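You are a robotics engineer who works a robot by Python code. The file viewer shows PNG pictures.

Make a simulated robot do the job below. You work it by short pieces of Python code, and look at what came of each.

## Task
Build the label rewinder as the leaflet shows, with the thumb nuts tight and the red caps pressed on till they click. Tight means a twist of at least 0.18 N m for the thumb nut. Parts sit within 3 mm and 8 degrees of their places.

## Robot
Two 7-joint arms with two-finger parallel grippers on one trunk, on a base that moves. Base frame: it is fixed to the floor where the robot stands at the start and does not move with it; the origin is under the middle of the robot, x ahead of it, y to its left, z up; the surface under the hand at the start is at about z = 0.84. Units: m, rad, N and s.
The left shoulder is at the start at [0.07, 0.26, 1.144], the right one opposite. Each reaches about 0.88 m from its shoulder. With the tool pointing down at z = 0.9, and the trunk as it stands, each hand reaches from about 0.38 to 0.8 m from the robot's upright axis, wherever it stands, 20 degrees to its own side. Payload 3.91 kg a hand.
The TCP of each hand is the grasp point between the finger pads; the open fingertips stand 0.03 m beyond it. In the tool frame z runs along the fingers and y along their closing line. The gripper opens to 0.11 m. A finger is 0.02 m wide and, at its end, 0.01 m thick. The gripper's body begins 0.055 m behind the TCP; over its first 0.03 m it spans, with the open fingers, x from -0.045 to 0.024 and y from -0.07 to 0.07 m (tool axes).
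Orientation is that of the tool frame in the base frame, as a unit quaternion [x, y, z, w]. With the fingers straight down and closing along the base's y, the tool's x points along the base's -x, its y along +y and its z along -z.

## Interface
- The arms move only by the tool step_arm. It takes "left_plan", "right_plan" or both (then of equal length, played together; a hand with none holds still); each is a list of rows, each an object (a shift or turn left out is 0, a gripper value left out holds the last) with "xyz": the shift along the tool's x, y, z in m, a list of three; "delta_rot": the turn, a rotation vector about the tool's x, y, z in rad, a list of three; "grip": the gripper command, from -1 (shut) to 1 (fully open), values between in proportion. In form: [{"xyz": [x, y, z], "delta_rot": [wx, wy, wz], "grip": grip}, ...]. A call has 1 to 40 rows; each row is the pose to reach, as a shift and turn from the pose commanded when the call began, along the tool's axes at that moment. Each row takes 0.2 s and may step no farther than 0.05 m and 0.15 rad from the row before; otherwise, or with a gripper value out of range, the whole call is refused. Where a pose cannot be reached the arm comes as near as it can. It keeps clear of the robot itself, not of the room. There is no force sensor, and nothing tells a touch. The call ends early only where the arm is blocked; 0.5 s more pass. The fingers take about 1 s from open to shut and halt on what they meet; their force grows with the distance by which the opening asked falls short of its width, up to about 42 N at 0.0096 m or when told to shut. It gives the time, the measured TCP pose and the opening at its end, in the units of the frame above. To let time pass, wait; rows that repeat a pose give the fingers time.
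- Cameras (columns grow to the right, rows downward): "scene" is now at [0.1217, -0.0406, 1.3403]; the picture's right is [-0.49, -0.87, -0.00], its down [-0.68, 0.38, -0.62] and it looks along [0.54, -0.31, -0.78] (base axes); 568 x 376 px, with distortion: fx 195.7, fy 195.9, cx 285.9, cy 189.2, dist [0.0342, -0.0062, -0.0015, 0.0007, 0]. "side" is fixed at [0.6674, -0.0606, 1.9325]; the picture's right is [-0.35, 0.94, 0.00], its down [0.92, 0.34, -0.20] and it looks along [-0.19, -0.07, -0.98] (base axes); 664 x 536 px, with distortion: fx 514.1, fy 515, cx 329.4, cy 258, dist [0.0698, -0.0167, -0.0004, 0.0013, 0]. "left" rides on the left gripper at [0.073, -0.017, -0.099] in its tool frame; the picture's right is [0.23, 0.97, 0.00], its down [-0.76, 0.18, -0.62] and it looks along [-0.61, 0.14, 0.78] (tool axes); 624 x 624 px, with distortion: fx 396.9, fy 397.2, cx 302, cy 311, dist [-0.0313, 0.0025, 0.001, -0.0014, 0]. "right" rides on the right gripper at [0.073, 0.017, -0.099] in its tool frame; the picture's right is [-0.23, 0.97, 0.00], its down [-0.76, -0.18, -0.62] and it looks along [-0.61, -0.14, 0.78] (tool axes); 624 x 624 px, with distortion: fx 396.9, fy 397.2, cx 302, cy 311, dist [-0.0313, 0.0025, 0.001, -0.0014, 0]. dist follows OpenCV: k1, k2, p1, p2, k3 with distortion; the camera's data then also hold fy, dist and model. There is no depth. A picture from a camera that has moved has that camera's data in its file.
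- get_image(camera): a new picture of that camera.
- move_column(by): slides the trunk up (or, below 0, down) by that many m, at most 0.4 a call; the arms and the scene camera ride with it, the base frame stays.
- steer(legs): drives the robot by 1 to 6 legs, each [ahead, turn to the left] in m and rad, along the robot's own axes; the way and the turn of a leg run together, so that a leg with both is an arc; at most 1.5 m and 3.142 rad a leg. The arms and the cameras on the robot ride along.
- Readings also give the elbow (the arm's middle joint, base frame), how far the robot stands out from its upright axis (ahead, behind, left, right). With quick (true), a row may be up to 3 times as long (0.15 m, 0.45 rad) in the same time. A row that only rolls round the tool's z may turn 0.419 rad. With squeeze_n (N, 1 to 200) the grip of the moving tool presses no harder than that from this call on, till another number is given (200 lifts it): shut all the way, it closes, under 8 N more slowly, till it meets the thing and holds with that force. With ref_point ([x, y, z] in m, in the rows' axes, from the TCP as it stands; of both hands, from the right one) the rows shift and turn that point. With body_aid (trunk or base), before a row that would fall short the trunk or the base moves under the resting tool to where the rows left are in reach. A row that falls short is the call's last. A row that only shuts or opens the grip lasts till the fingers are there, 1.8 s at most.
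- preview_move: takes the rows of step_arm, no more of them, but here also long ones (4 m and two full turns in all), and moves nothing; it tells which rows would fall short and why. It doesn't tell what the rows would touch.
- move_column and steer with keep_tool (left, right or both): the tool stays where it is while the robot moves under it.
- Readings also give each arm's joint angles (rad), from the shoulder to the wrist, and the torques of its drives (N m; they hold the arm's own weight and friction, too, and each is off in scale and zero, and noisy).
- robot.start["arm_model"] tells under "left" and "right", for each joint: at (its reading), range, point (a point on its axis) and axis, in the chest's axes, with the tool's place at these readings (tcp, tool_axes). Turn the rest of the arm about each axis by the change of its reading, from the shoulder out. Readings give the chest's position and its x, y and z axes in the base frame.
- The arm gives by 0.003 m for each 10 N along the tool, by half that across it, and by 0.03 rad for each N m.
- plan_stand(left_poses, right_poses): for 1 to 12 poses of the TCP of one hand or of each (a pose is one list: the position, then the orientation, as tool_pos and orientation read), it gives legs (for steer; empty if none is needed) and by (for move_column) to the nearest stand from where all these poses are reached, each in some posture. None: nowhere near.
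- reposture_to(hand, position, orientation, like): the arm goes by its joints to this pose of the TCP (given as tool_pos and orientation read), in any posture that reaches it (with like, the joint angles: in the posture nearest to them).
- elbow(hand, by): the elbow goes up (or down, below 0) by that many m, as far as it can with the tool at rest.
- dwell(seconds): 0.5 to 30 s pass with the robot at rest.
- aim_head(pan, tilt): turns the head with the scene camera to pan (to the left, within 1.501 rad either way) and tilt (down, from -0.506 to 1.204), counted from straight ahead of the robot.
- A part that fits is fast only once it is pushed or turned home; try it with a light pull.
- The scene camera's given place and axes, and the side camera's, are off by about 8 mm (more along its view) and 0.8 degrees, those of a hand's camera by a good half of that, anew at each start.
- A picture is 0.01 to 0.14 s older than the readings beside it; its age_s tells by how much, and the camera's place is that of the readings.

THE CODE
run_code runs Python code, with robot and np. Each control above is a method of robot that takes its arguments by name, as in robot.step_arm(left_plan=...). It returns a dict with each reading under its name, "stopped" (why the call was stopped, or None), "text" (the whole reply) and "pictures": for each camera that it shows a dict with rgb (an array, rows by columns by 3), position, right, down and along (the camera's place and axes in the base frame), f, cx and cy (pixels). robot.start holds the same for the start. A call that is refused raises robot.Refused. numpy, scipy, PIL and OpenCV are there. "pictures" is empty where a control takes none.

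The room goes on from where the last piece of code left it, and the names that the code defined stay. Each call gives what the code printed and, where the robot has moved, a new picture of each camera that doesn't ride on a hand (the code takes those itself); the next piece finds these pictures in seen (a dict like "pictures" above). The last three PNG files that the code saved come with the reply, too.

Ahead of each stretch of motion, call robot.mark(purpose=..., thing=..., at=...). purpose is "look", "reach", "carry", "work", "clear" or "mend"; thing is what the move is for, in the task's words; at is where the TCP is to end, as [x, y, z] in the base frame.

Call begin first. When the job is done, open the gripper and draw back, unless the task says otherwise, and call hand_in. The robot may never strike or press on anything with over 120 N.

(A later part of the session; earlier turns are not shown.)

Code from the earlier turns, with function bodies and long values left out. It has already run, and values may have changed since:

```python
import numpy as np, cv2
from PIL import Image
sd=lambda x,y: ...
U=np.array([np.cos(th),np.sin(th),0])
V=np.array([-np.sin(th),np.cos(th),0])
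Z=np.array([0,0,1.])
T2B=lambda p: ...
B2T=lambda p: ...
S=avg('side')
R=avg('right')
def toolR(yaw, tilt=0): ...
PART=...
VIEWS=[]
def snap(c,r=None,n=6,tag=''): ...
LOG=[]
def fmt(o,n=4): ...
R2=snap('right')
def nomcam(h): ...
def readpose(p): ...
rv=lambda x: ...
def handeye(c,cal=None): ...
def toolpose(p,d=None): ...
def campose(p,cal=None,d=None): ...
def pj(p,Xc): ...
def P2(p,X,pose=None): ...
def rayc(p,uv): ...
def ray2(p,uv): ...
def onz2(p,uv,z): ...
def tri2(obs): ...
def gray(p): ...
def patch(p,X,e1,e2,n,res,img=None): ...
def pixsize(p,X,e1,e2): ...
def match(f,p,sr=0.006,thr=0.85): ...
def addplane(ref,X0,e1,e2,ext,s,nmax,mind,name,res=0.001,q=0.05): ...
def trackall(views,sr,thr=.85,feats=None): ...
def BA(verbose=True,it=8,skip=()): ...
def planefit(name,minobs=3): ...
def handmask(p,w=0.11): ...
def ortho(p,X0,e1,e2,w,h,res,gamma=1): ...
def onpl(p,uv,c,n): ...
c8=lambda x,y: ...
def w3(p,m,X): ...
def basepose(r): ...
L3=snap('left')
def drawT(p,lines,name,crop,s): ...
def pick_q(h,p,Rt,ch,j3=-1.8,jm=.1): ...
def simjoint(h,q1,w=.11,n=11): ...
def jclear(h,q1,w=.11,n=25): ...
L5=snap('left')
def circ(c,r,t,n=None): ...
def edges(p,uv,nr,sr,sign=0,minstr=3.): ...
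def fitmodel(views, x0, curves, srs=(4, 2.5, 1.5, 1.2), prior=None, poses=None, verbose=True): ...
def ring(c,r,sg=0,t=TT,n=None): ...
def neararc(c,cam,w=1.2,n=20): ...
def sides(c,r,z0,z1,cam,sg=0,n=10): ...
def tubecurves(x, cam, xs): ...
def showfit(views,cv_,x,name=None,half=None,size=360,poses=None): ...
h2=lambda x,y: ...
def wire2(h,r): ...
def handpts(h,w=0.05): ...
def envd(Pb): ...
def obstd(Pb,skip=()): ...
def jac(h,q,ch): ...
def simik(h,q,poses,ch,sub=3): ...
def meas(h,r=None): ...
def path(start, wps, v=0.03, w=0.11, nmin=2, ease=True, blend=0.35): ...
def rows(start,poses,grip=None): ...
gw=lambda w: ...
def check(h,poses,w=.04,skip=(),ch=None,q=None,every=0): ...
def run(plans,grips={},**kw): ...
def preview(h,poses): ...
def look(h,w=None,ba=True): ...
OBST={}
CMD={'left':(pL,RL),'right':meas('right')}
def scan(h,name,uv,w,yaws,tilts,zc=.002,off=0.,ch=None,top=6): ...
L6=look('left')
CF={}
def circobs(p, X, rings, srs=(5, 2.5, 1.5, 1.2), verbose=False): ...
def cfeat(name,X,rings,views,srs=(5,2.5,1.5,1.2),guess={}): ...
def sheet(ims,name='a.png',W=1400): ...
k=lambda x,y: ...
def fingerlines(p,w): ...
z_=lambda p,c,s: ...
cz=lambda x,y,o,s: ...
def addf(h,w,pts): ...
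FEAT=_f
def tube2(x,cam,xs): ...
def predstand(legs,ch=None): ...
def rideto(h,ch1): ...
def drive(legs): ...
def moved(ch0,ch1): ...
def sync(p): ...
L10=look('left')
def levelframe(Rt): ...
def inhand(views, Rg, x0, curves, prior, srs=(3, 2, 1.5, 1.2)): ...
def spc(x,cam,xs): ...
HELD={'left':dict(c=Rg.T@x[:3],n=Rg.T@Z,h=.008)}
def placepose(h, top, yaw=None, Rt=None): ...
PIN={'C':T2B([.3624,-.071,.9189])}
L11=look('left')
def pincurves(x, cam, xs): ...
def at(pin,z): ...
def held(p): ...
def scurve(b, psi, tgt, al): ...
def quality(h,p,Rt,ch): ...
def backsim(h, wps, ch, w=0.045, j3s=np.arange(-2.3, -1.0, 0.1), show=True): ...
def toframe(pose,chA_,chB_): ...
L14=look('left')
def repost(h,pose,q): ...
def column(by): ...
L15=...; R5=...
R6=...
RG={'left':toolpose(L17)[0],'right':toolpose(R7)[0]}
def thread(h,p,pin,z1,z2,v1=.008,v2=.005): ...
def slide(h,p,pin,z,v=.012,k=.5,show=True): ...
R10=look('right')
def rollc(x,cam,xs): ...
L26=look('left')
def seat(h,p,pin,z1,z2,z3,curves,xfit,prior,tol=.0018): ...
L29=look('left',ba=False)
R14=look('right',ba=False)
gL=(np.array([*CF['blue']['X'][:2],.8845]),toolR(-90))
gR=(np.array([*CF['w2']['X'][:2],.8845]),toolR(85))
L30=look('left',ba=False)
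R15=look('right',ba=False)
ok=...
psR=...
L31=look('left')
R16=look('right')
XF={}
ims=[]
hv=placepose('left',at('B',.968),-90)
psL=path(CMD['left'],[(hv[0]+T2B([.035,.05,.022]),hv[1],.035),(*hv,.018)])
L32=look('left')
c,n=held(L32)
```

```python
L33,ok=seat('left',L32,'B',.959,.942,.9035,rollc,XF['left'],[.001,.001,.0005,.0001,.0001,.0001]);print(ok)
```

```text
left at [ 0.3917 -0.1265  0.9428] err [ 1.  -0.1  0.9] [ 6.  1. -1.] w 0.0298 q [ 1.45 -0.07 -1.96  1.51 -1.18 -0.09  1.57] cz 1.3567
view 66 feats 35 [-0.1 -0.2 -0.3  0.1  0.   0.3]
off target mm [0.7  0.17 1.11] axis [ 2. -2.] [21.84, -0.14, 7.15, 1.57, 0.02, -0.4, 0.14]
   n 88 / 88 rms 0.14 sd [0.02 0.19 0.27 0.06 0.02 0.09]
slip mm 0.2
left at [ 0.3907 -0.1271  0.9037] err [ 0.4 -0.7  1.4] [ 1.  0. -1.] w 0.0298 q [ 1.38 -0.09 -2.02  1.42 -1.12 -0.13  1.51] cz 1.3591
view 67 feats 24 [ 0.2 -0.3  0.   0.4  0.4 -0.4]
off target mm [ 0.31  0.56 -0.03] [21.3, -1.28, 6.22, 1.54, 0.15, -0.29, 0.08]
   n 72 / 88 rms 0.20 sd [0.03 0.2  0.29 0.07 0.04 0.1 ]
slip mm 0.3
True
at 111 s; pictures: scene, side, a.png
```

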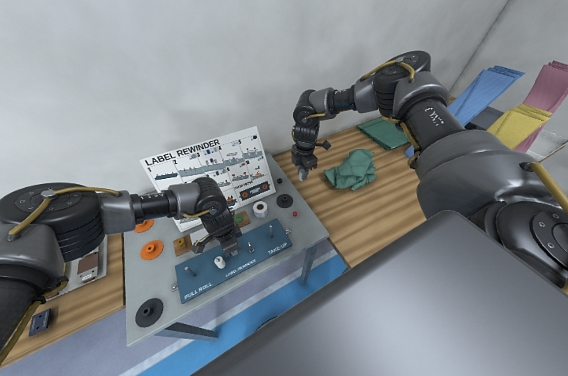

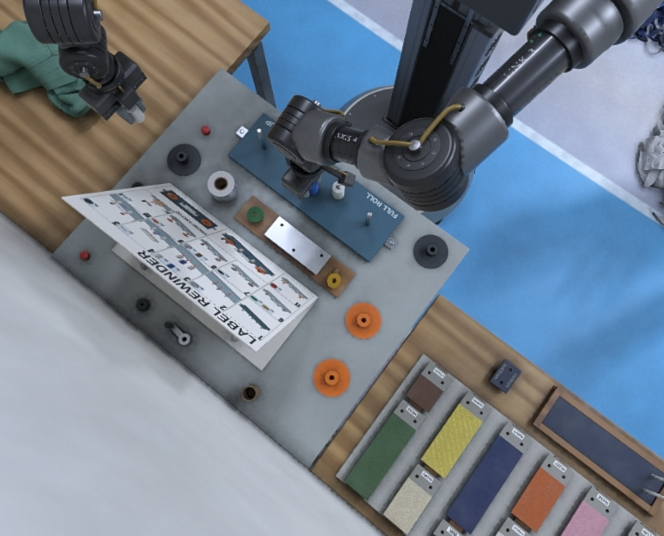

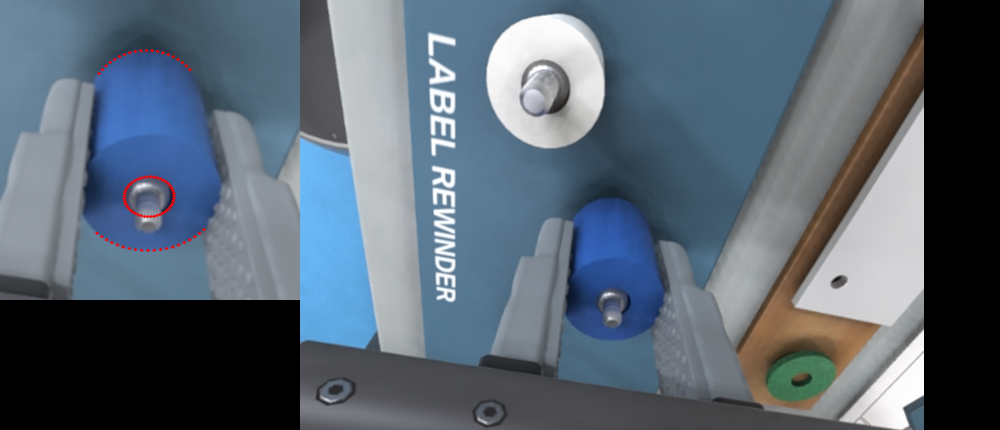

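```python
ims=[]
for n,X0 in (('h1',T2B([.494,-.014,.857])),('h2',T2B([.521,-.070,.857])),('h3',T2B([.494,-.124,.857]))):
    vs=[p for p in (R,R2,L10,L11,L14,R10,L26,L32,L3) if (lambda uv:10<uv[0]<614 and 10<uv[1]<400 and p['mask'][int(uv[1]),int(uv[0])]>0)(P2(p,X0))]
    X0=tri2([(S,sd(*{'h1':(845,586),'h2':(760,570),'h3':(725,495)}[n])),(R,{'h1':(591,55),'h2':(526,80),'h3':(482,41)}[n])])[0]
    ims.append(cfeat(n,X0,[(.0033,1)],vs,srs=(3,2,1.2)))
BA(False)
for n in ('h1','h2','h3'):print(n,B2T(CF[n]['X']),[np.abs(P2(VIEWS[v],CF[n]['X'])-uv).max().round(2) for v,uv in CF[n]['obs'].items()])
zp=np.mean([CF[n]['X'][2] for n in ('h1','h2','h3')])
o=[ortho(p,T2B([.505,-.075,zp]),-V,-U,.33,.11,.00025) for p in (R,L10,R10,L3)]
for im in o:
    for uu in np.arange(.46,.56,.01):cv2.line(im,(0,int((.505-uu)/.00025+220)),(14,int((.505-uu)/.00025+220)),(255,0,0),1)
Image.fromarray(np.vstack(o[:3])).save('a.png')
```

```text
h1 3 [ 0.4939 -0.0152  0.86  ] [0.0033] | h1 29 [ 0.4931 -0.0142  0.86  ] [0.0033] | h1 30 [ 0.493  -0.0144  0.86  ] [0.0034] | h1 33 [ 0.4932 -0.0144  0.86  ] [0.0033] | h1 54 [ 0.4934 -0.0146  0.86  ] [0.0034] | h1 12 [ 0.4934 -0.015   0.86  ] [0.0026] | 
h2 3 [ 0.5217 -0.0704  0.86  ] [0.003] | h2 8 [ 0.5218 -0.0704  0.86  ] [0.0031] | h2 29 [ 0.5208 -0.0689  0.86  ] [0.0032] | h2 30 [ 0.5207 -0.069   0.86  ] [0.0033] | h2 33 [ 0.5208 -0.0691  0.86  ] [0.0033] | h2 48 [ 0.521  -0.0706  0.86  ] [0.0032] | h2 54 [ 0.521  -0.0693  0.86  ] [0.0033] | h2 65 [ 0.5212 -0.0694  0.86  ] [0.0034] | h2 12 [ 0.5212 -0.0701  0.86  ] [0.0027] | 
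h3 3 [ 0.4938 -0.1246  0.8589] [0.0032] | h3 8 [ 0.4938 -0.1246  0.8589] [0.0032] | h3 30 [ 0.4937 -0.1244  0.8589] [0.0032] | h3 33 [ 0.4937 -0.1244  0.8589] [0.0032] | h3 48 [ 0.4938 -0.1245  0.8589] [0.0033] | h3 54 [ 0.4938 -0.1246  0.8589] [0.0032] | h3 65 [ 0.4939 -0.1245  0.8589] [0.0033] | h3 12 [ 0.4936 -0.1246  0.8589] [0.0027] | 
h1 [ 0.4939 -0.0146  0.859 ] [np.float64(0.02), np.float64(0.11), np.float64(0.08), np.float64(0.12), np.float64(0.14), np.float64(0.11)]
h2 [ 0.5219 -0.0696  0.8588] [np.float64(0.15), np.float64(0.09), np.float64(0.14), np.float64(0.12), np.float64(0.02), np.float64(0.06), np.float64(0.13), np.float64(0.29), np.float64(0.17)]
h3 [ 0.4938 -0.1245  0.8588] [np.float64(0.02), np.float64(0.02), np.float64(0.06), np.float64(0.12), np.float64(0.04), np.float64(0.06), np.float64(0.12), np.float64(0.09)]
at 111 s; pictures: a.png
```

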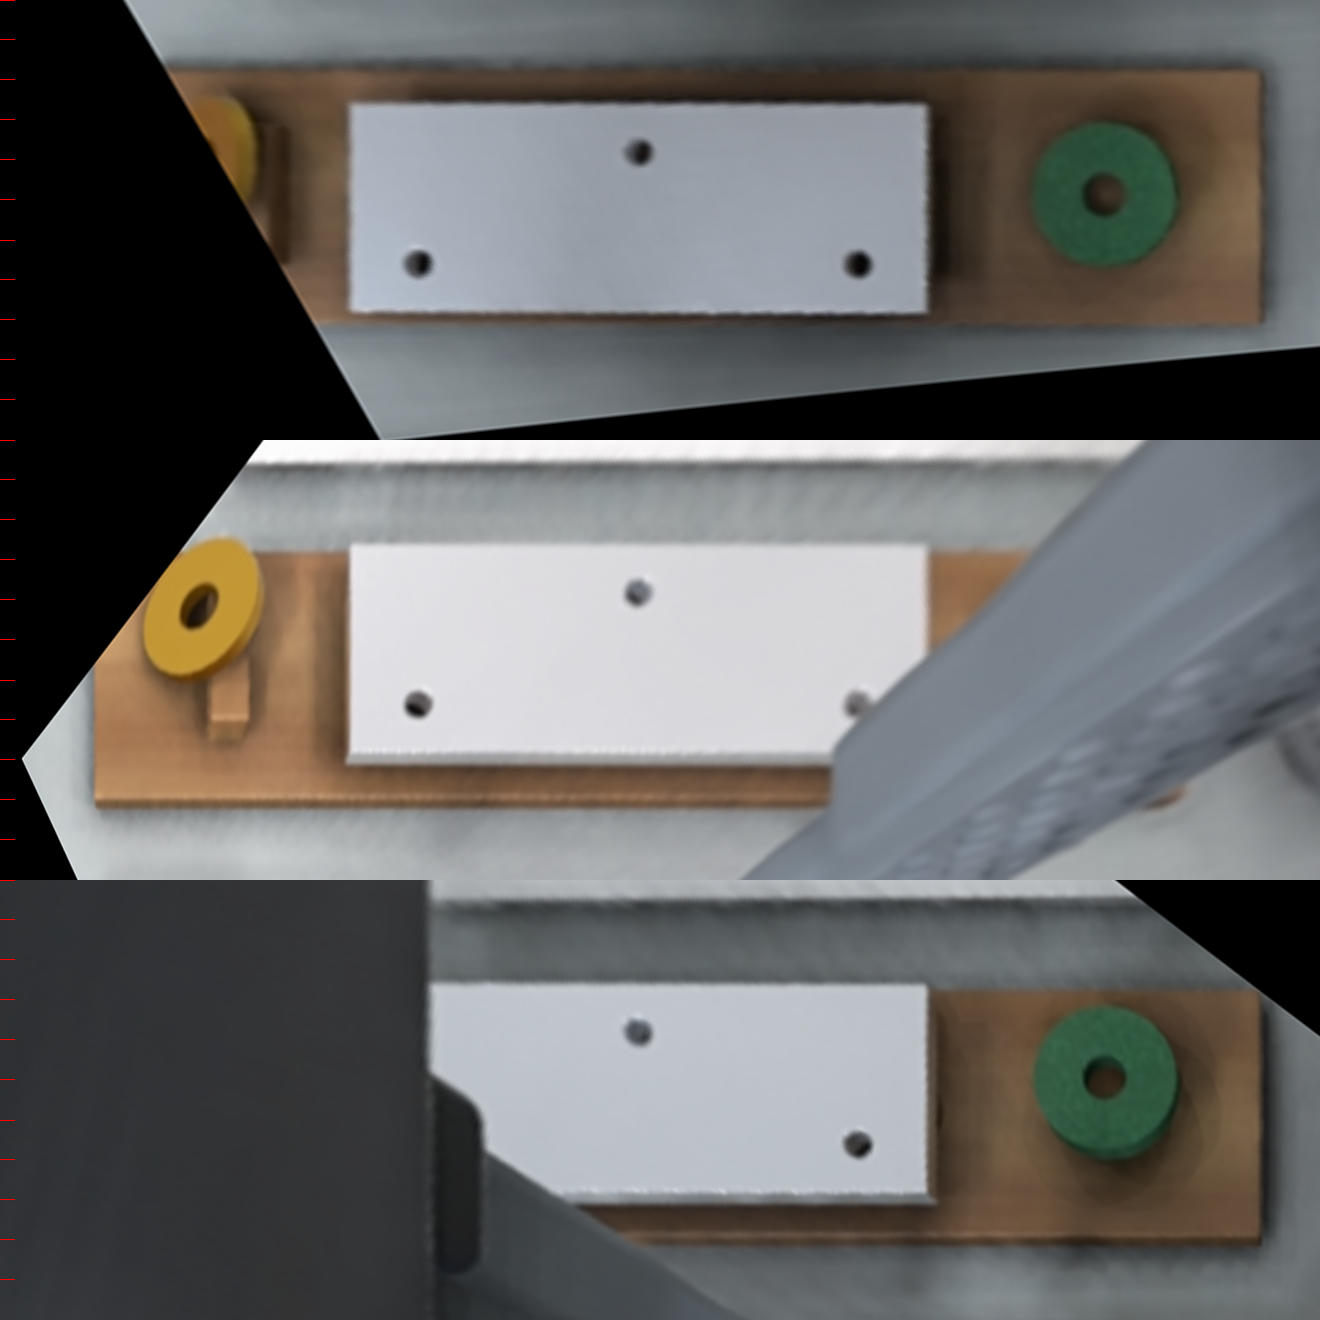

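```python
robot.mark(purpose='clear',thing='blue roller on the middle guide pin',at=T2B([.505,.02,.955]).tolist())
r=run({'left':[CMD['left']]},{'left':gw(.05)})
OBST['rolB']=(*B2T(PIN['B'])[:2],.016,.903)
psL=path(CMD['left'],[(CMD['left'][0]+Z*.06,CMD['left'][1],.022),(T2B([.45,-.04,.975]),toolR(-90)),(T2B([.505,.02,.955]),toolR(-90))],v=.03);check('left',psL,.05,skip=['pinB','rolB'])
hv=placepose('right',at('A',.976),90)
psR=[CMD['right']]*2+path(CMD['right'],[(hv[0]+T2B([.03,-.07,.024]),hv[1],.03),(*hv,.018)]);check('right',psR,.026,skip=['pinA'])
print(min(np.linalg.norm(a[0]-b[0]) for a,b in zip(psL+[psL[-1]]*9,psR)))
robot.mark(purpose='carry',thing='white roller to the right guide pin',at=hv[0].tolist())
r=run({'left':psL,'right':psR},{'left':[gw(.05)]*4+[gw(.068)]});R17=look('right');L34=look('left')
c,n=held(R17);print(B2T(c-at('A',.976))*1000,n)
sheet([L34['rgb'][:430],R17['rgb'][:430]],W=1248)
```

```text
left at [ 0.3924 -0.126   0.9028] err [2.1 0.4 0.5] [ 2.  3. -5.] w 0.0499 q [ 1.38 -0.09 -2.02  1.42 -1.12 -0.13  1.51] cz 1.3591
left 12 rows; ikerr 0.0 jm 0.27(j5) hand [296.  66.  85.] arm [301. 161. 167. 322.  95. 123.] {'pinC': 24, 'rolC': 33} low 0.8800 q [ 1.52  0.19 -2.04  1.32 -1.09  0.07  1.14]
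right 18 rows; ikerr 0.1 jm 0.25(j5) hand [289. 117. 151.] arm [292. 190. 223. 330. 161. 144.] {'pinR': 29, 'rolB': 52} low 0.9464 q [ 1.52  0.13 -1.95  1.85 -1.22 -0.15  1.72]
0.24646867509969972
left at [0.5058 0.0204 0.9541] err [ 0.8  0.4 -0.9] [ 0.  0. -0.] w 0.0679 q [ 1.52  0.19 -2.05  1.31 -1.08  0.07  1.14] cz 1.3621
right at [ 0.363  -0.1802  0.9782] err [-0.1  0.2  1.7] [ 3.  3. -6.] w 0.025 q [ 1.51  0.13 -1.94  1.85 -1.23 -0.16  1.72] cz 1.3621
view 68 feats 26 [-0.1 -0.5  0.4  0.  -0.  -0.3]
view 69 feats 5 [-0.2 -0.   0.2  0.4 -0.5  0.3]
[-0.0978  0.51    1.5225] [-0.0009  0.0041  1.    ]
at 116 s; pictures: scene, side, a.png
```

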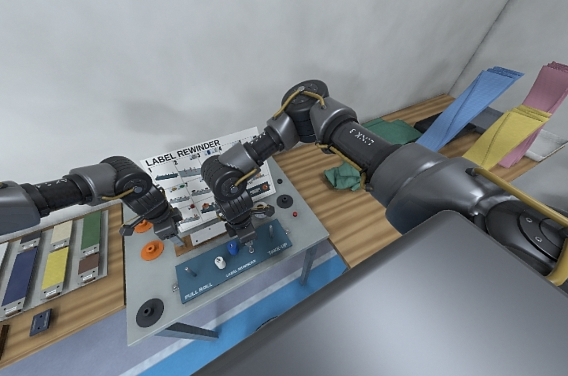

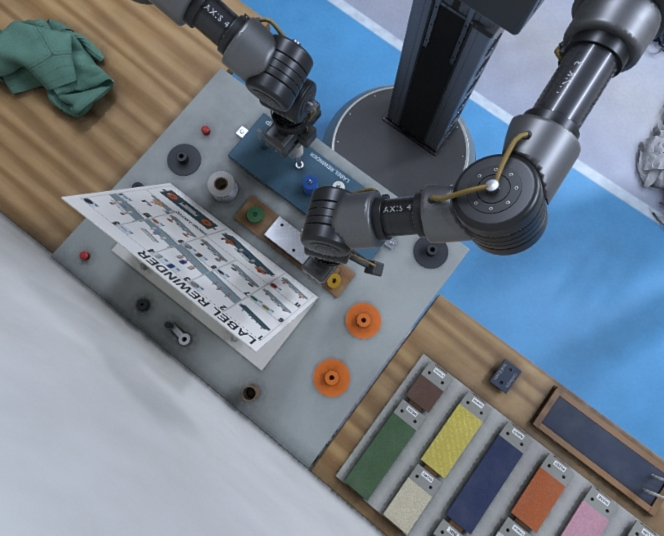

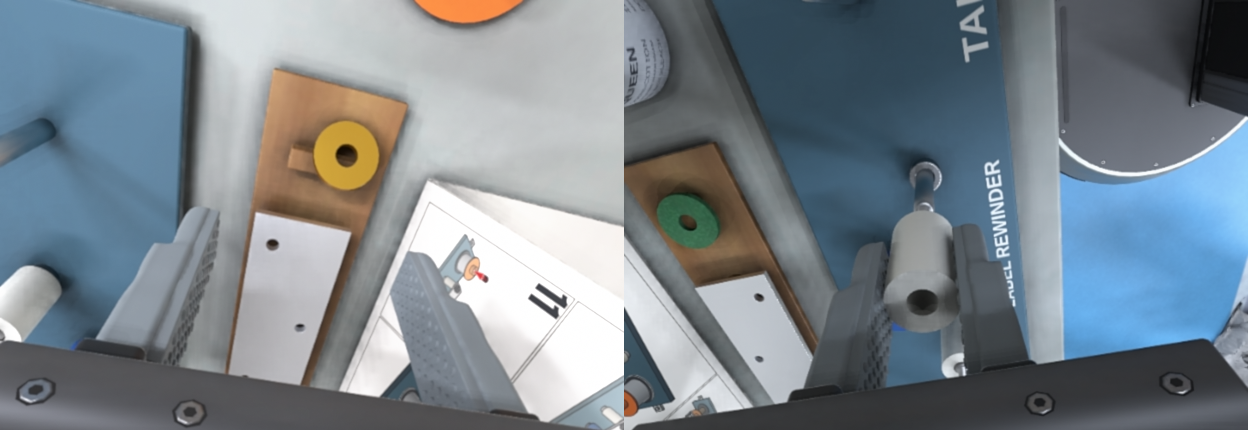

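```python
R18,ok=seat('right',R17,'A',.967,.942,.9033,rollc,XF['right'],[.001,.001,.0005,.0001,.0001,.0001]);print(ok)
```

```text
right at [ 0.3623 -0.1804  0.9428] err [-0.8 -0.   0.3] [ 2. -6. 10.] w 0.025 q [ 1.44  0.13 -1.97  1.78 -1.19 -0.21  1.66] cz 1.3621
view 70 feats 25 [-0.1  0.1  0.4  0.  -0.3 -0.2]
off target mm [-0.39 -0.08 -0.17] axis [-1. -7.] [22.95, -1.18, 9.22, 2.35, 0.84, 0.27, 0.0]
   n 82 / 88 rms 0.14 sd [0.12 0.16 0.28 0.05 0.02 0.09]
slip mm 0.3
right at [ 0.3623 -0.1807  0.9033] err [-1.  -0.4 -0.7] [-1. -8.  8.] w 0.025 q [ 1.38  0.11 -2.02  1.7  -1.12 -0.24  1.59] cz 1.3607
view 71 feats 22 [ 0.   0.3 -0.3  0.5  0.2 -0.2]
off target mm [-0.03  0.07  0.11] [22.72, -0.77, 7.71, 1.24, 0.6, -0.32, -0.1]
   n 73 / 88 rms 0.11 sd [0.12 0.16 0.29 0.06 0.02 0.09]
slip mm 0.2
True
at 120 s; pictures: scene, side, a.png
```

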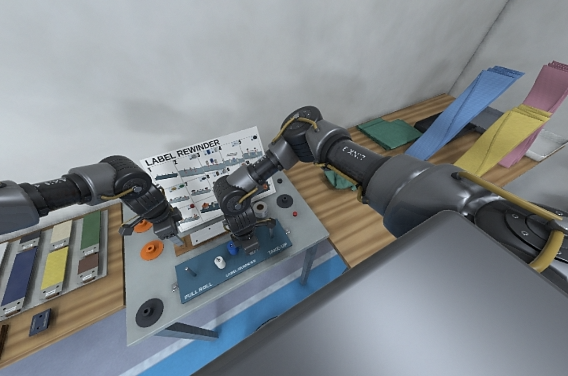

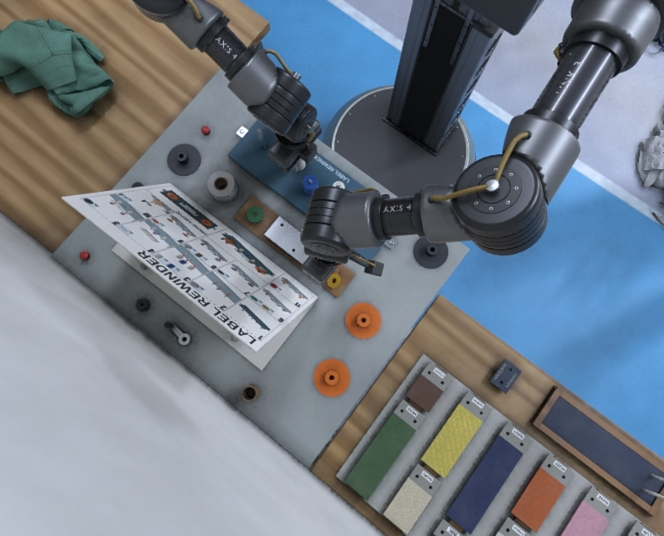

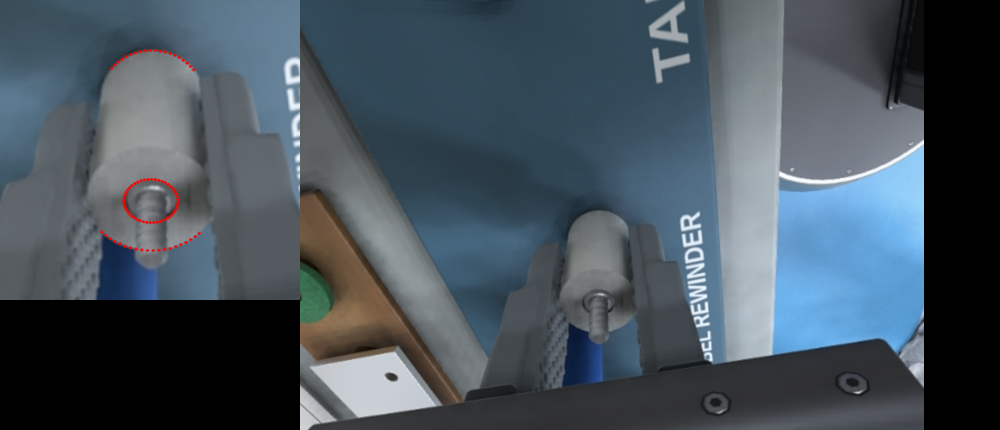

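```python
robot.mark(purpose='clear',thing='white roller on the right guide pin',at=T2B([.45,-.485,1.0]).tolist())
r=run({'right':[CMD['right']]},{'right':gw(.05)})
OBST['rolA']=(*B2T(PIN['A'])[:2],.013,.903)
for n in ('h1','h2'):cfeat(n,None,[(.0033,1)],[L34],srs=(3,2,1.2))
BA(False);sync(L34)
psR=path(CMD['right'],[(CMD['right'][0]+Z*.075,CMD['right'][1],.022),(T2B([.40,-.3,1.0]),toolR(90)),(T2B([.45,-.485,1.0]),toolR(90))],v=.035);check('right',psR,.05,skip=['pinA','rolA'])
gL=(T2B([.508,-.0415,.8589+.022]),toolR(-90))
psL=[CMD['left']]*3+path(CMD['left'],[(gL[0]+Z*.035,gL[1],.02),(*gL,.011)]);check('left',psL,.068)
robot.mark(purpose='reach',thing='bridge plate',at=gL[0].tolist())
r=run({'left':psL,'right':psR});L35=look('left');R19=look('right')
for n in ('h1','h2'):cfeat(n,None,[(.0033,1)],[L35],srs=(4,2,1.2))
BA(False);Rt,t=toolpose(L35);print([(CF[n]['X']-t)@Rt for n in ('h1','h2','h3')])
sheet([L35['rgb'][:430],R19['rgb'][:430]],W=1248)
```

```text
right at [ 0.3624 -0.1806  0.9032] err [-0.9 -0.2 -0.8] [-1. -8.  8.] w 0.05 q [ 1.38  0.11 -2.02  1.7  -1.12 -0.24  1.59] cz 1.3607
h1 69 [ 0.4939 -0.0146  0.8589] [0.0034] | 
h2 69 [ 0.5217 -0.0699  0.8588] [0.0033] | 
right 15 rows; ikerr 0.1 jm 0.25(j5) hand [351. 154. 172.] arm [348. 243. 263. 311.  97. 139.] {'pinR': 26, 'rolB': 29} low 0.8821 q [ 1.65  0.81 -2.08  1.71 -1.12 -0.01  0.9 ]
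left 12 rows; ikerr 0.1 jm 0.38(j2) hand [293.  19.  19.] arm [299. 121. 121. 320.  66. 126.] {'pinL': 75, 'rolB': 80} low 0.8509 q [ 1.37 -0.02 -2.11  1.   -1.01  0.1   1.09]
left at [ 0.5094 -0.0417  0.8821] err [ 1.4 -0.2  1.2] [ 0.  0. -0.] w 0.0679 q [ 1.36 -0.02 -2.09  0.99 -1.02  0.09  1.08] cz 1.3603
right at [ 0.4489 -0.4847  0.9978] err [-1.1  0.3 -2.2] [-5. -4.  4.] w 0.05 q [ 1.65  0.8  -2.08  1.71 -1.12 -0.    0.91] cz 1.3603
view 72 feats 1 [-0.   0.  -0.  -0.1 -0.   0. ]
view 73 feats 0 [0. 0. 0. 0. 0. 0.]
h1 72 [ 0.4939 -0.0146  0.8589] [0.0035] | 
h2 72 [ 0.5219 -0.0698  0.8589] [0.0035] | 
[array([ 0.0272, -0.0153,  0.0228]), array([-0.0279,  0.0125,  0.0227]), array([-0.0828, -0.0156,  0.0229])]
at 124 s; pictures: scene, side, a.png
```

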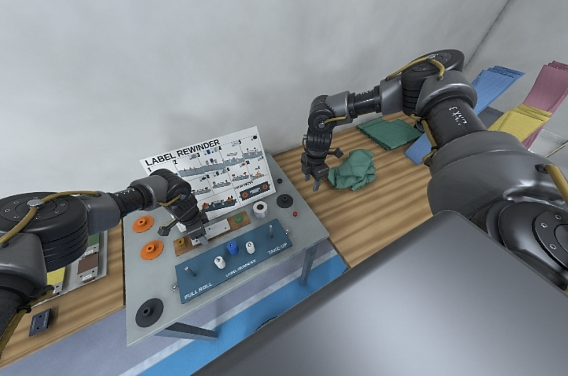

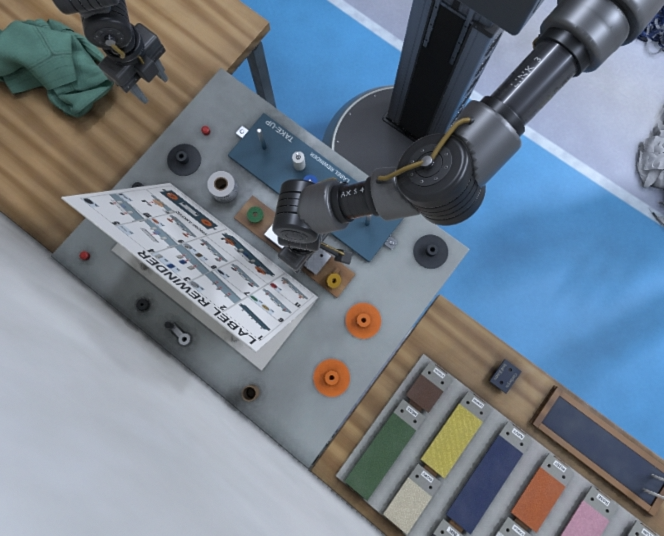

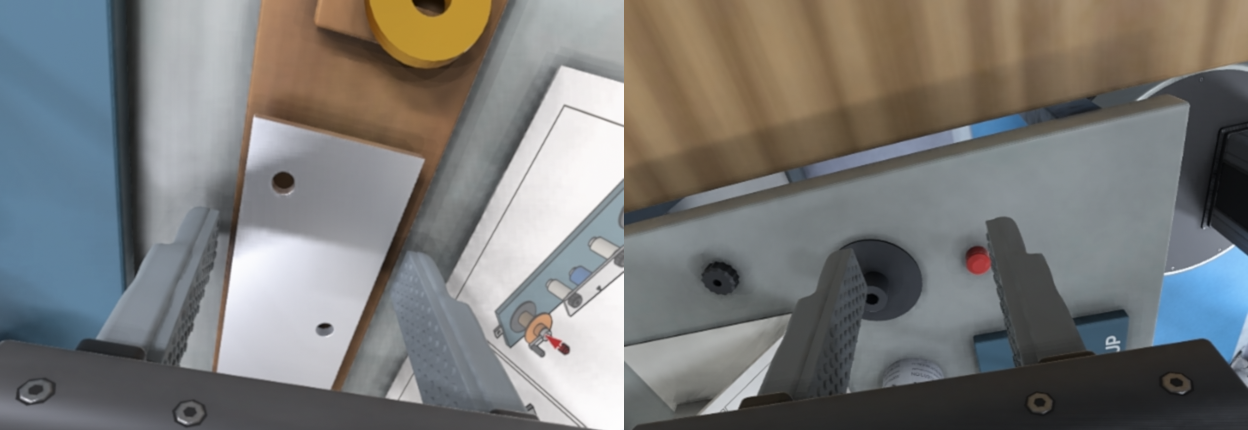

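```python
H0={n:CF[n]['X'].copy() for n in ('h1','h2','h3')};pc=(H0['h1']+H0['h3'])/2;pc[2]=np.mean([H0[n][2] for n in H0])
ev=H0['h1']-H0['h3'];ev[2]=0;ev/=np.linalg.norm(ev);Rp=np.array([np.cross(ev,Z),ev,Z]).T
PH={'h1':np.array([0,.055,0]),'h2':np.array([.028,0,0]),'h3':np.array([0,-.055,0])}
def line(a,b,out,sg=0,n=30):
    Pn=np.linspace(a,b,n);return Pn,Pn+np.array(out)*.001,sg
def platec(dims,lim):
    def f(x,cam,xs):
        d=x[6:] if dims is None else dims;Rm=rv(x[3:6])@lim['R'];o=[]
        for Pn,Po,sg in [ring(PH['h1'],d[3],1),ring(PH['h2'],d[3],1),line([d[0],.068,0],[d[0],-.03,0],[1,0,0],-1),line([d[1],.068,0],[d[1],-.03,0],[1,0,0],0),line([d[0]+.003,d[2],0],[d[1]-.003,d[2],0],[0,1,0],0,16)]:
            o.append((x[:3]+Pn@Rm.T,x[:3]+Po@Rm.T,sg if len(Pn)==48 else 0))
        return o
    return f
fn=platec(None,dict(R=Rp));x=fitmodel([L35],[*pc,0,0,0,-.012,.040,.0722,.0035],fn,srs=(2,1.5,1.2),prior=[1e-4]*3+[1e-4,1e-4,1e-3]+[.001]*4);print(x);PD=x[6:];ims=[showfit([L35],fn,x,size=430)]
Rt,t=toolpose(L35);RG['left']=Rt;xh=np.r_[x[:3]-t,x[3:6]]
r=run({'left':[CMD['left']]},{'left':-1})
for n in H0:CF[n]['name']='old'
for f in FEAT:
    if f['name']=='bridge':f.pop('e',None)
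HELD['left']=dict(c=Rt.T@xh[:3]*[1,1,1]+[0,.0014,0],n=Rt.T@Z);sync(L35)
PIN['M']=(PIN['A']+PIN['C'])/2
hv=placepose('left',at('M',.937),-90)
psL=path(CMD['left'],[(CMD['left'][0]+T2B([-.005,0,.04]),CMD['left'][1],.012),(hv[0]+T2B([.07,.03,.012]),hv[1],.022),(hv[0]+T2B([.01,.003,.006]),hv[1],.02),(*hv,.008)]);check('left',psL,.052)
robot.mark(purpose='carry',thing='bridge plate onto the three guide pins',at=hv[0].tolist())
if r['left_width']>.045:
    r=run({'left':psL});L36=look('left')
    fnh=platec(PD,dict(R=Rp));xh,im=inhand([L36],RG['left'],xh,fnh,[.002,.002,.001,.01,.01,.01],srs=(6,3,1.5,1.2));print(xh,RG['left'].T@xh[:3])
    sheet(ims+[im,L36['rgb'][:430]])
```

```text
n 164 / 172 rms 0.15 sd [0.03 0.04 0.07 0.1  0.1  0.41 0.03 0.04 0.03 0.02]
[ 0.4501 -0.2148  0.859  -0.     -0.     -0.0005 -0.012   0.0401  0.0719  0.0035]
left at [ 0.5086 -0.0426  0.8803] err [ 0.6 -1.1 -0.6] [-3. -2. -4.] w 0.0508 q [ 1.36 -0.02 -2.09  0.99 -1.02  0.09  1.08] cz 1.3603
left 14 rows; ikerr 0.0 jm 0.24(j5) hand [293.  28.  28.] arm [298. 123. 123. 321.  71. 127.] {'pinC': 17, 'pinB': 25} low 0.8563 q [ 1.46  0.01 -1.93  1.66 -1.22 -0.14  1.63]
left at [ 0.3755 -0.0989  0.9585] err [-1.5 -1.1 -1.2] [-4. -2. -4.] w 0.0508 q [ 1.47  0.01 -1.94  1.67 -1.21 -0.14  1.65] cz 1.3609
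view 74 feats 17 [-0.  -0.2 -0.6  0.2  0.1 -0.4]
   n 160 / 172 rms 0.20 sd [0.02 0.04 0.13 1.65 3.56 0.52]
[-0.0219 -0.022  -0.0227 -0.0051 -0.004  -0.0117] [-0.0276 -0.0143  0.0227]
at 128 s; pictures: scene, side, a.png
```

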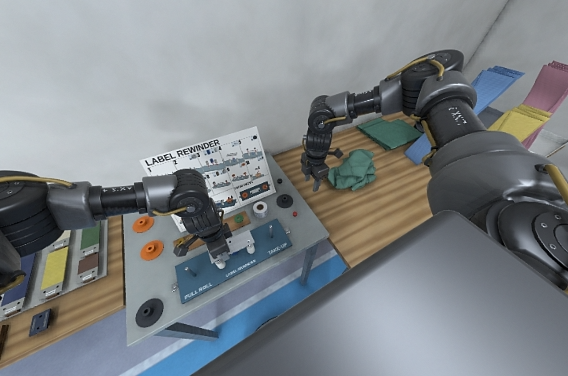

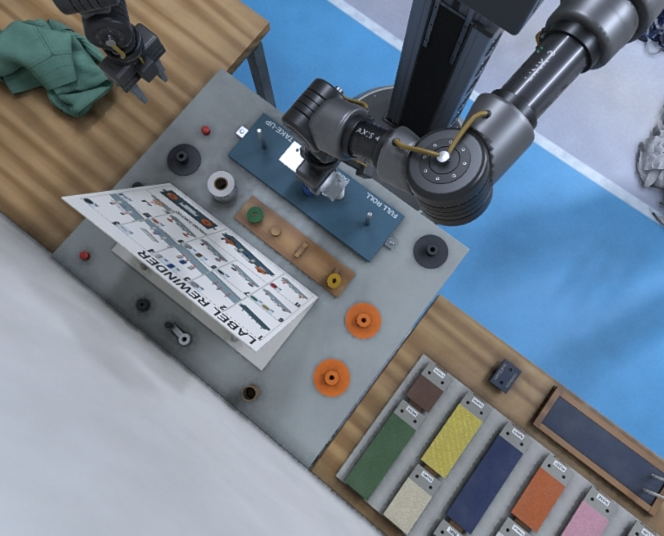

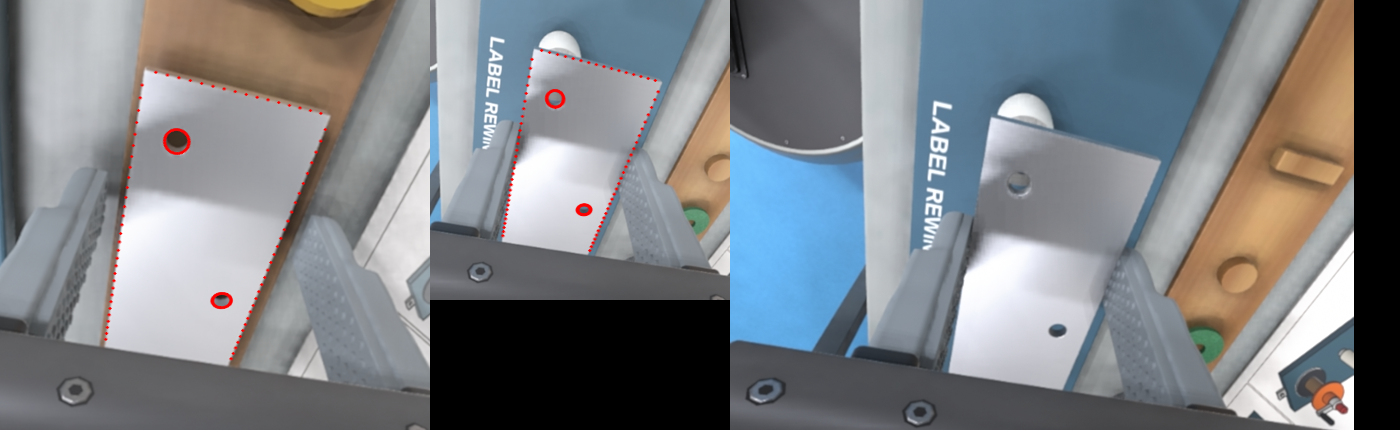

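```python
def plateworld(p,xh):
    Rt,t=toolpose(p);M=Rt@RG['left'].T;return t+M@xh[:3],M@rv(xh[3:6])@Rp
def plateerr(p,xh):
    c,Rw=plateworld(p,xh);return {k_:(B2T(c+Rw@PH[n]-at(k_,0))*1000).round(2) for n,k_ in (('h1','C'),('h2','B'),('h3','A'))}
evp=at('C',0)-at('A',0);evp/=np.linalg.norm(evp);Rgoal=np.array([np.cross(evp,Z),evp,Z]).T
def platepose(xh,z):
    Rt=Rgoal@(RG['left'].T@rv(xh[3:6])@Rp).T;return at('M',z)-Rt@RG['left'].T@xh[:3],Rt
print(plateerr(L36,xh));sync(L36)
xh[3:5]*=.6
ps=path(CMD['left'],[(*platepose(xh,.9265),.004)]);r=run({'left':ps});L37=look('left')
xh,im=inhand([L37,L36],RG['left'],xh,fnh,[.002,.002,.001,.003,.003,.01],srs=(2,1.5,1.2));print(xh);print(plateerr(L37,xh))
sheet([z_(L37,(180,80,460,380),3)],W=840)
```

```text
{'C': array([ -0.93,  -0.46, 935.52]), 'B': array([ -1.49,  -0.77, 936.05]), 'A': array([ -2.09,  -0.54, 936.03])}
left at [ 0.3771 -0.0983  0.9486] err [ 0.3 -0.5 -0.6] [2. 3. 3.] w 0.0508 q [ 1.45  0.   -1.95  1.64 -1.2  -0.14  1.63] cz 1.3609
view 75 feats 15 [-0.1 -0.1  0.  -0.4  0.5  0.9]
   n 328 / 344 rms 0.18 sd [0.01 0.03 0.08 1.04 1.88 0.33]
[-0.0219 -0.022  -0.0226 -0.0034 -0.0009 -0.0116]
{'C': array([ -0.21,   0.4 , 927.41]), 'B': array([ -0.3 ,   0.33, 927.21]), 'A': array([ -0.45,   0.32, 927.14])}
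at 130 s; pictures: scene, side, a.png
```

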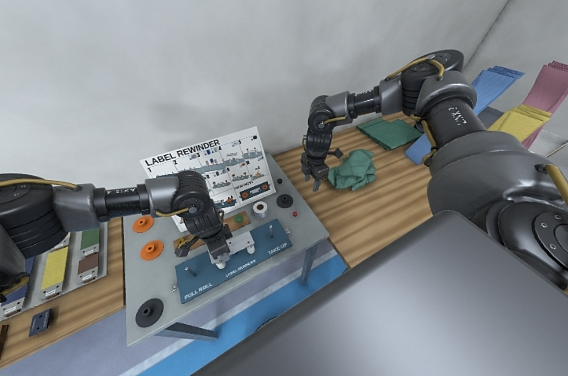

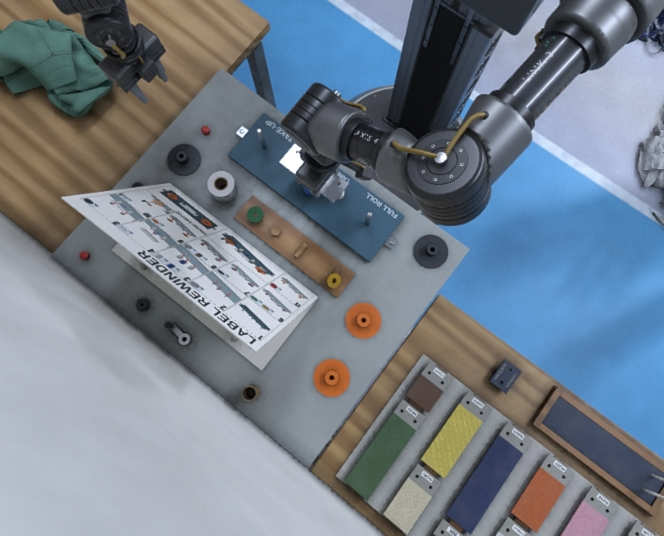

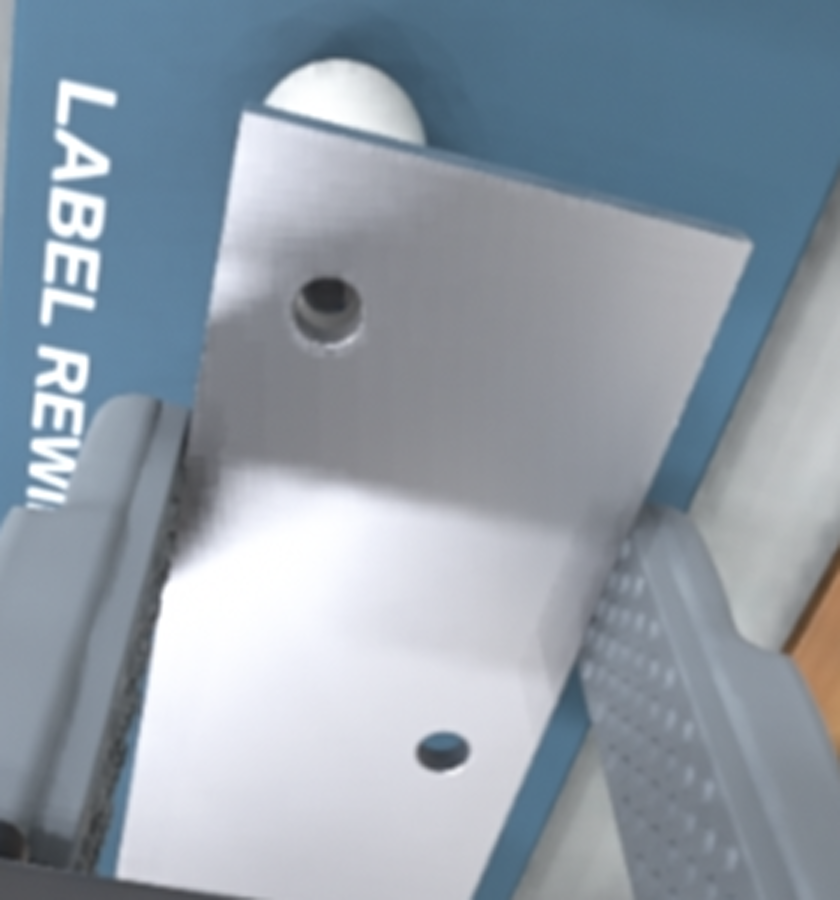

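```python
robot.mark(purpose='carry',thing='bridge plate onto the three guide pins',at=platepose(xh,.9075)[0].tolist())
e=(CMD['left'][0]+T2B([.0003,-.0003,-.0087]),CMD['left'][1])
r=run({'left':path(CMD['left'],[(*e,.003)])});L38=look('left')
x2,im=inhand([L38],RG['left'],xh,fnh,[.002,.002,.001,.01,.01,.01],srs=(3,1.5,1.2));print(x2-xh);print(plateerr(L38,x2))
C8=snap('scene');S8=snap('side')
sheet([z_(L38,(180,80,460,380),2.5),z_(S8,(270,135,360,215),7.5)])
```

```text
left at [ 0.3763 -0.0982  0.9417] err [-0.8 -0.   1.2] [2. 3. 3.] w 0.0508 q [ 1.44  0.   -1.96  1.62 -1.19 -0.15  1.62] cz 1.3609
view 76 feats 15 [-0.1 -0.4 -0.2  0.7  0.3  0.2]
   n 159 / 172 rms 0.21 sd [0.02 0.04 0.14 1.69 3.6  0.52]
[ 0.      0.      0.0003 -0.001   0.0085 -0.0017]
{'C': array([  0.51,   0.39, 919.04]), 'B': array([  0.28,   0.25, 918.76]), 'A': array([  0.01,   0.31, 919.05])}
at 131 s; pictures: scene, side, a.png
```

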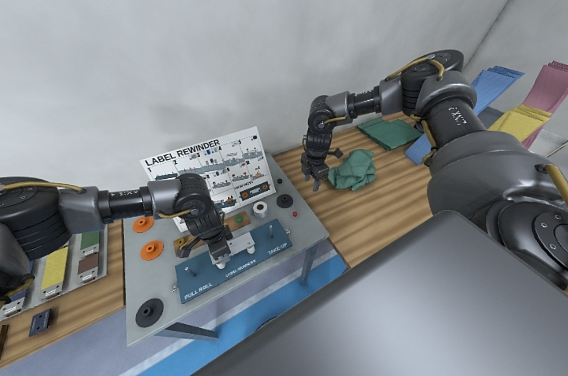

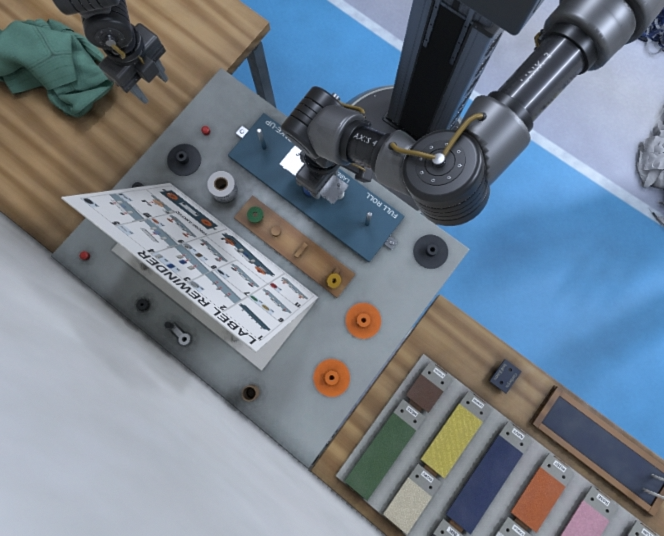

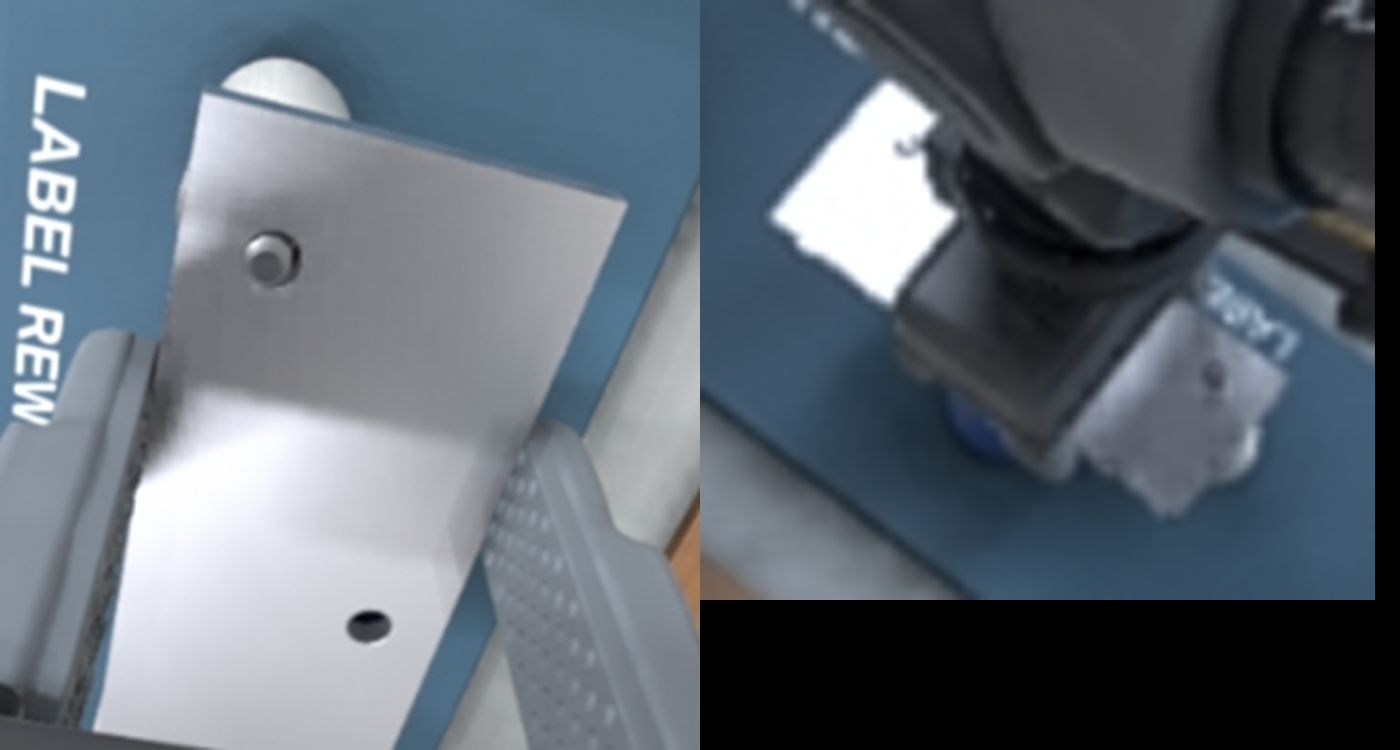

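```python
e=(CMD['left'][0]+T2B([-.0002,-.0002,-.012]),CMD['left'][1])
r=run({'left':path(CMD['left'],[(*e,.004)])});L39=look('left')
x2,im=inhand([L39],RG['left'],xh,fnh,[.002,.002,.001,.01,.01,.01],srs=(3,1.5,1.2));print(x2-xh);print(plateerr(L39,x2),plateerr(L39,xh),r['left_joint torques'],LOG[-2][1]['left_joint torques'])
sheet([z_(L39,(180,80,460,380),2.5)],W=700)
```

```text
left at [ 0.3748 -0.0967  0.9324] err [-2.1  1.7  3.9] [-1.  0.  3.] w 0.0508 q [ 1.42  0.   -1.97  1.6  -1.18 -0.16  1.6 ] cz 1.361
view 79 feats 12 [-0.1 -0.3 -0.5  1.2 -0.3 -0.5]
   n 135 / 172 rms 0.17 sd [0.02 0.04 0.13 1.8  3.38 0.48]
[ 0.0001  0.      0.0001 -0.0041  0.0015 -0.0002]
{'C': array([ -0.37,   0.86, 908.85]), 'B': array([ -0.43,   0.8 , 909.1 ]), 'A': array([ -0.55,   0.78, 909.35])} {'C': array([ -0.43,   0.84, 908.96]), 'B': array([ -0.48,   0.78, 908.97]), 'A': array([ -0.59,   0.75, 908.98])} [18.79, -0.64, 5.59, 2.82, -0.1, 0.04, 0.11] [20.71, -0.57, 6.87, 2.37, 0.09, -0.05, 0.13]
at 132 s; pictures: scene, side, a.png
```

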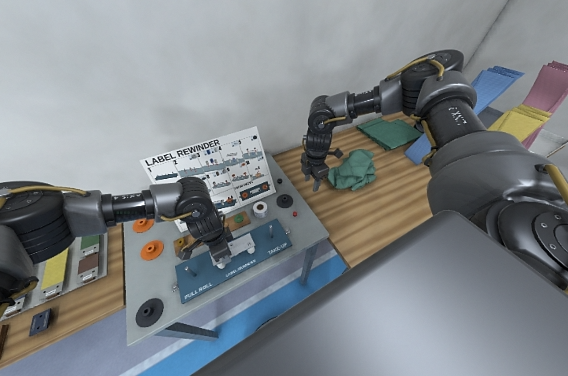

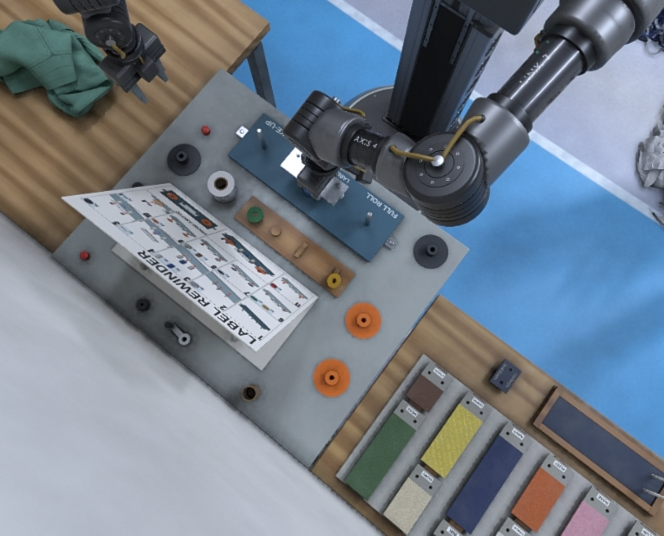

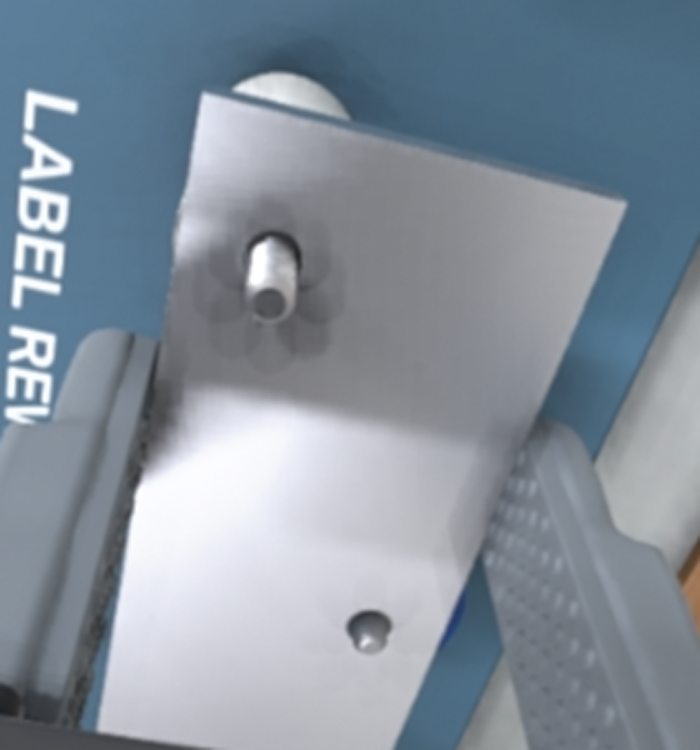

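```python
robot.mark(purpose='clear',thing='bridge plate',at=T2B([.44,.135,1.0]).tolist())
r=run({'left':[(CMD['left'][0]+Z*.001,CMD['left'][1])]},{'left':gw(.068)})
psL=path(CMD['left'],[(CMD['left'][0]+Z*.045,CMD['left'][1],.016),(T2B([.40,0,.995]),toolR(-90)),(T2B([.44,.135,1.0]),toolR(-90))],v=.033);check('left',psL,.068)
r=run({'left':psL});L40=look('left');S9=snap('side');C9=snap('scene')
sheet([z_(S9,(270,135,360,215),7),z_(C9,(195,225,280,295),8)])
b,psi=basepose(r);print(b,np.degrees(psi));CMD['right']=meas('right')
PART['nut1']=tuple(B2T(CF['nut1']['X'])[:2])
def nutpath(s): return path(s,[(T2B([.785,-.45,.96]),toolR(90)),(T2B([.787,-.2496,.925]),toolR(90)),(T2B([.789,-.2496,.875]),toolR(90))],v=.02)
for tu,ps_ in ((.2,0),(.2,4),(.2,8)):
    ch1=predstand([[tu-b[0],0],[0,np.radians(ps_)-psi]]);print(B2T(ch1[1]),ps_);check('right',nutpath(rideto('right',ch1)),.07,ch=ch1,skip=['nut1'])
print('foot plate',[B2T(tri2([(R5,(894-624,276)),(R6,(954-624,58)),(R14,(935-624,496-200))])[0])],B2T(tri2([(L15,(332,308)),(L5,h2(362,330)),(L29,(294,329)),(L6,k(44,431))])[0]))
```

```text
left at [ 0.3769 -0.0981  0.9296] err [0.  0.3 0.1] [-1.  0.  3.] w 0.0681 q [ 1.42  0.   -1.97  1.6  -1.18 -0.16  1.6 ] cz 1.3609
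left 13 rows; ikerr 0.1 jm 0.23(j5) hand [361. 154. 164.] arm [358. 253. 272. 329. 120. 131.] {'rolB': 11, 'rolC': 14} low 0.9052 q [ 1.61  0.57 -1.99  1.78 -1.17 -0.05  1.18]
left at [0.4399 0.1348 1.0015] err [-0.1 -0.2  1.5] [ 0.  0. -4.] w 0.0681 q [ 1.58  0.57 -1.98  1.76 -1.18 -0.06  1.17] cz 1.3669
view 80 feats 3 [-0.  -0.2  0.1  0.5 -0.2 -0.2]
[-0.0613 -0.1216] 0.7085626481027102
[ 0.2    -0.1183  1.3668] 0
right 20 rows; ikerr 0.1 jm 0.36(j5) hand [12. 27.  7.] arm [ 16.  16.  52. 102.  60. 133.] {'crankh': 61, 'red2': 66} low 0.8450 q [ 1.33  0.08 -2.08  0.94 -1.01  0.09  0.96]
[ 0.2    -0.1183  1.3668] 4
right 18 rows; ikerr 0.1 jm 0.37(j5) hand [12. 23.  7.] arm [ 13.  17.  58.  97.  60. 144.] {'crankh': 61, 'red2': 66} low 0.8450 q [ 1.34  0.2  -2.06  1.08 -1.    0.04  1.02]
[ 0.2    -0.1183  1.3668] 8
right 18 rows; ikerr 0.1 jm 0.37(j5) hand [12. 14.  7.] arm [ 10.  18.  61.  93.  60. 154.] {'crankh': 61, 'red2': 66} low 0.8450 q [ 1.35  0.31 -2.05  1.19 -0.98 -0.01  1.07]
foot plate [array([ 0.7622, -0.3829,  0.8387])] [0.7611 0.0344 0.8402]
at 136 s; pictures: scene, side, a.png
```

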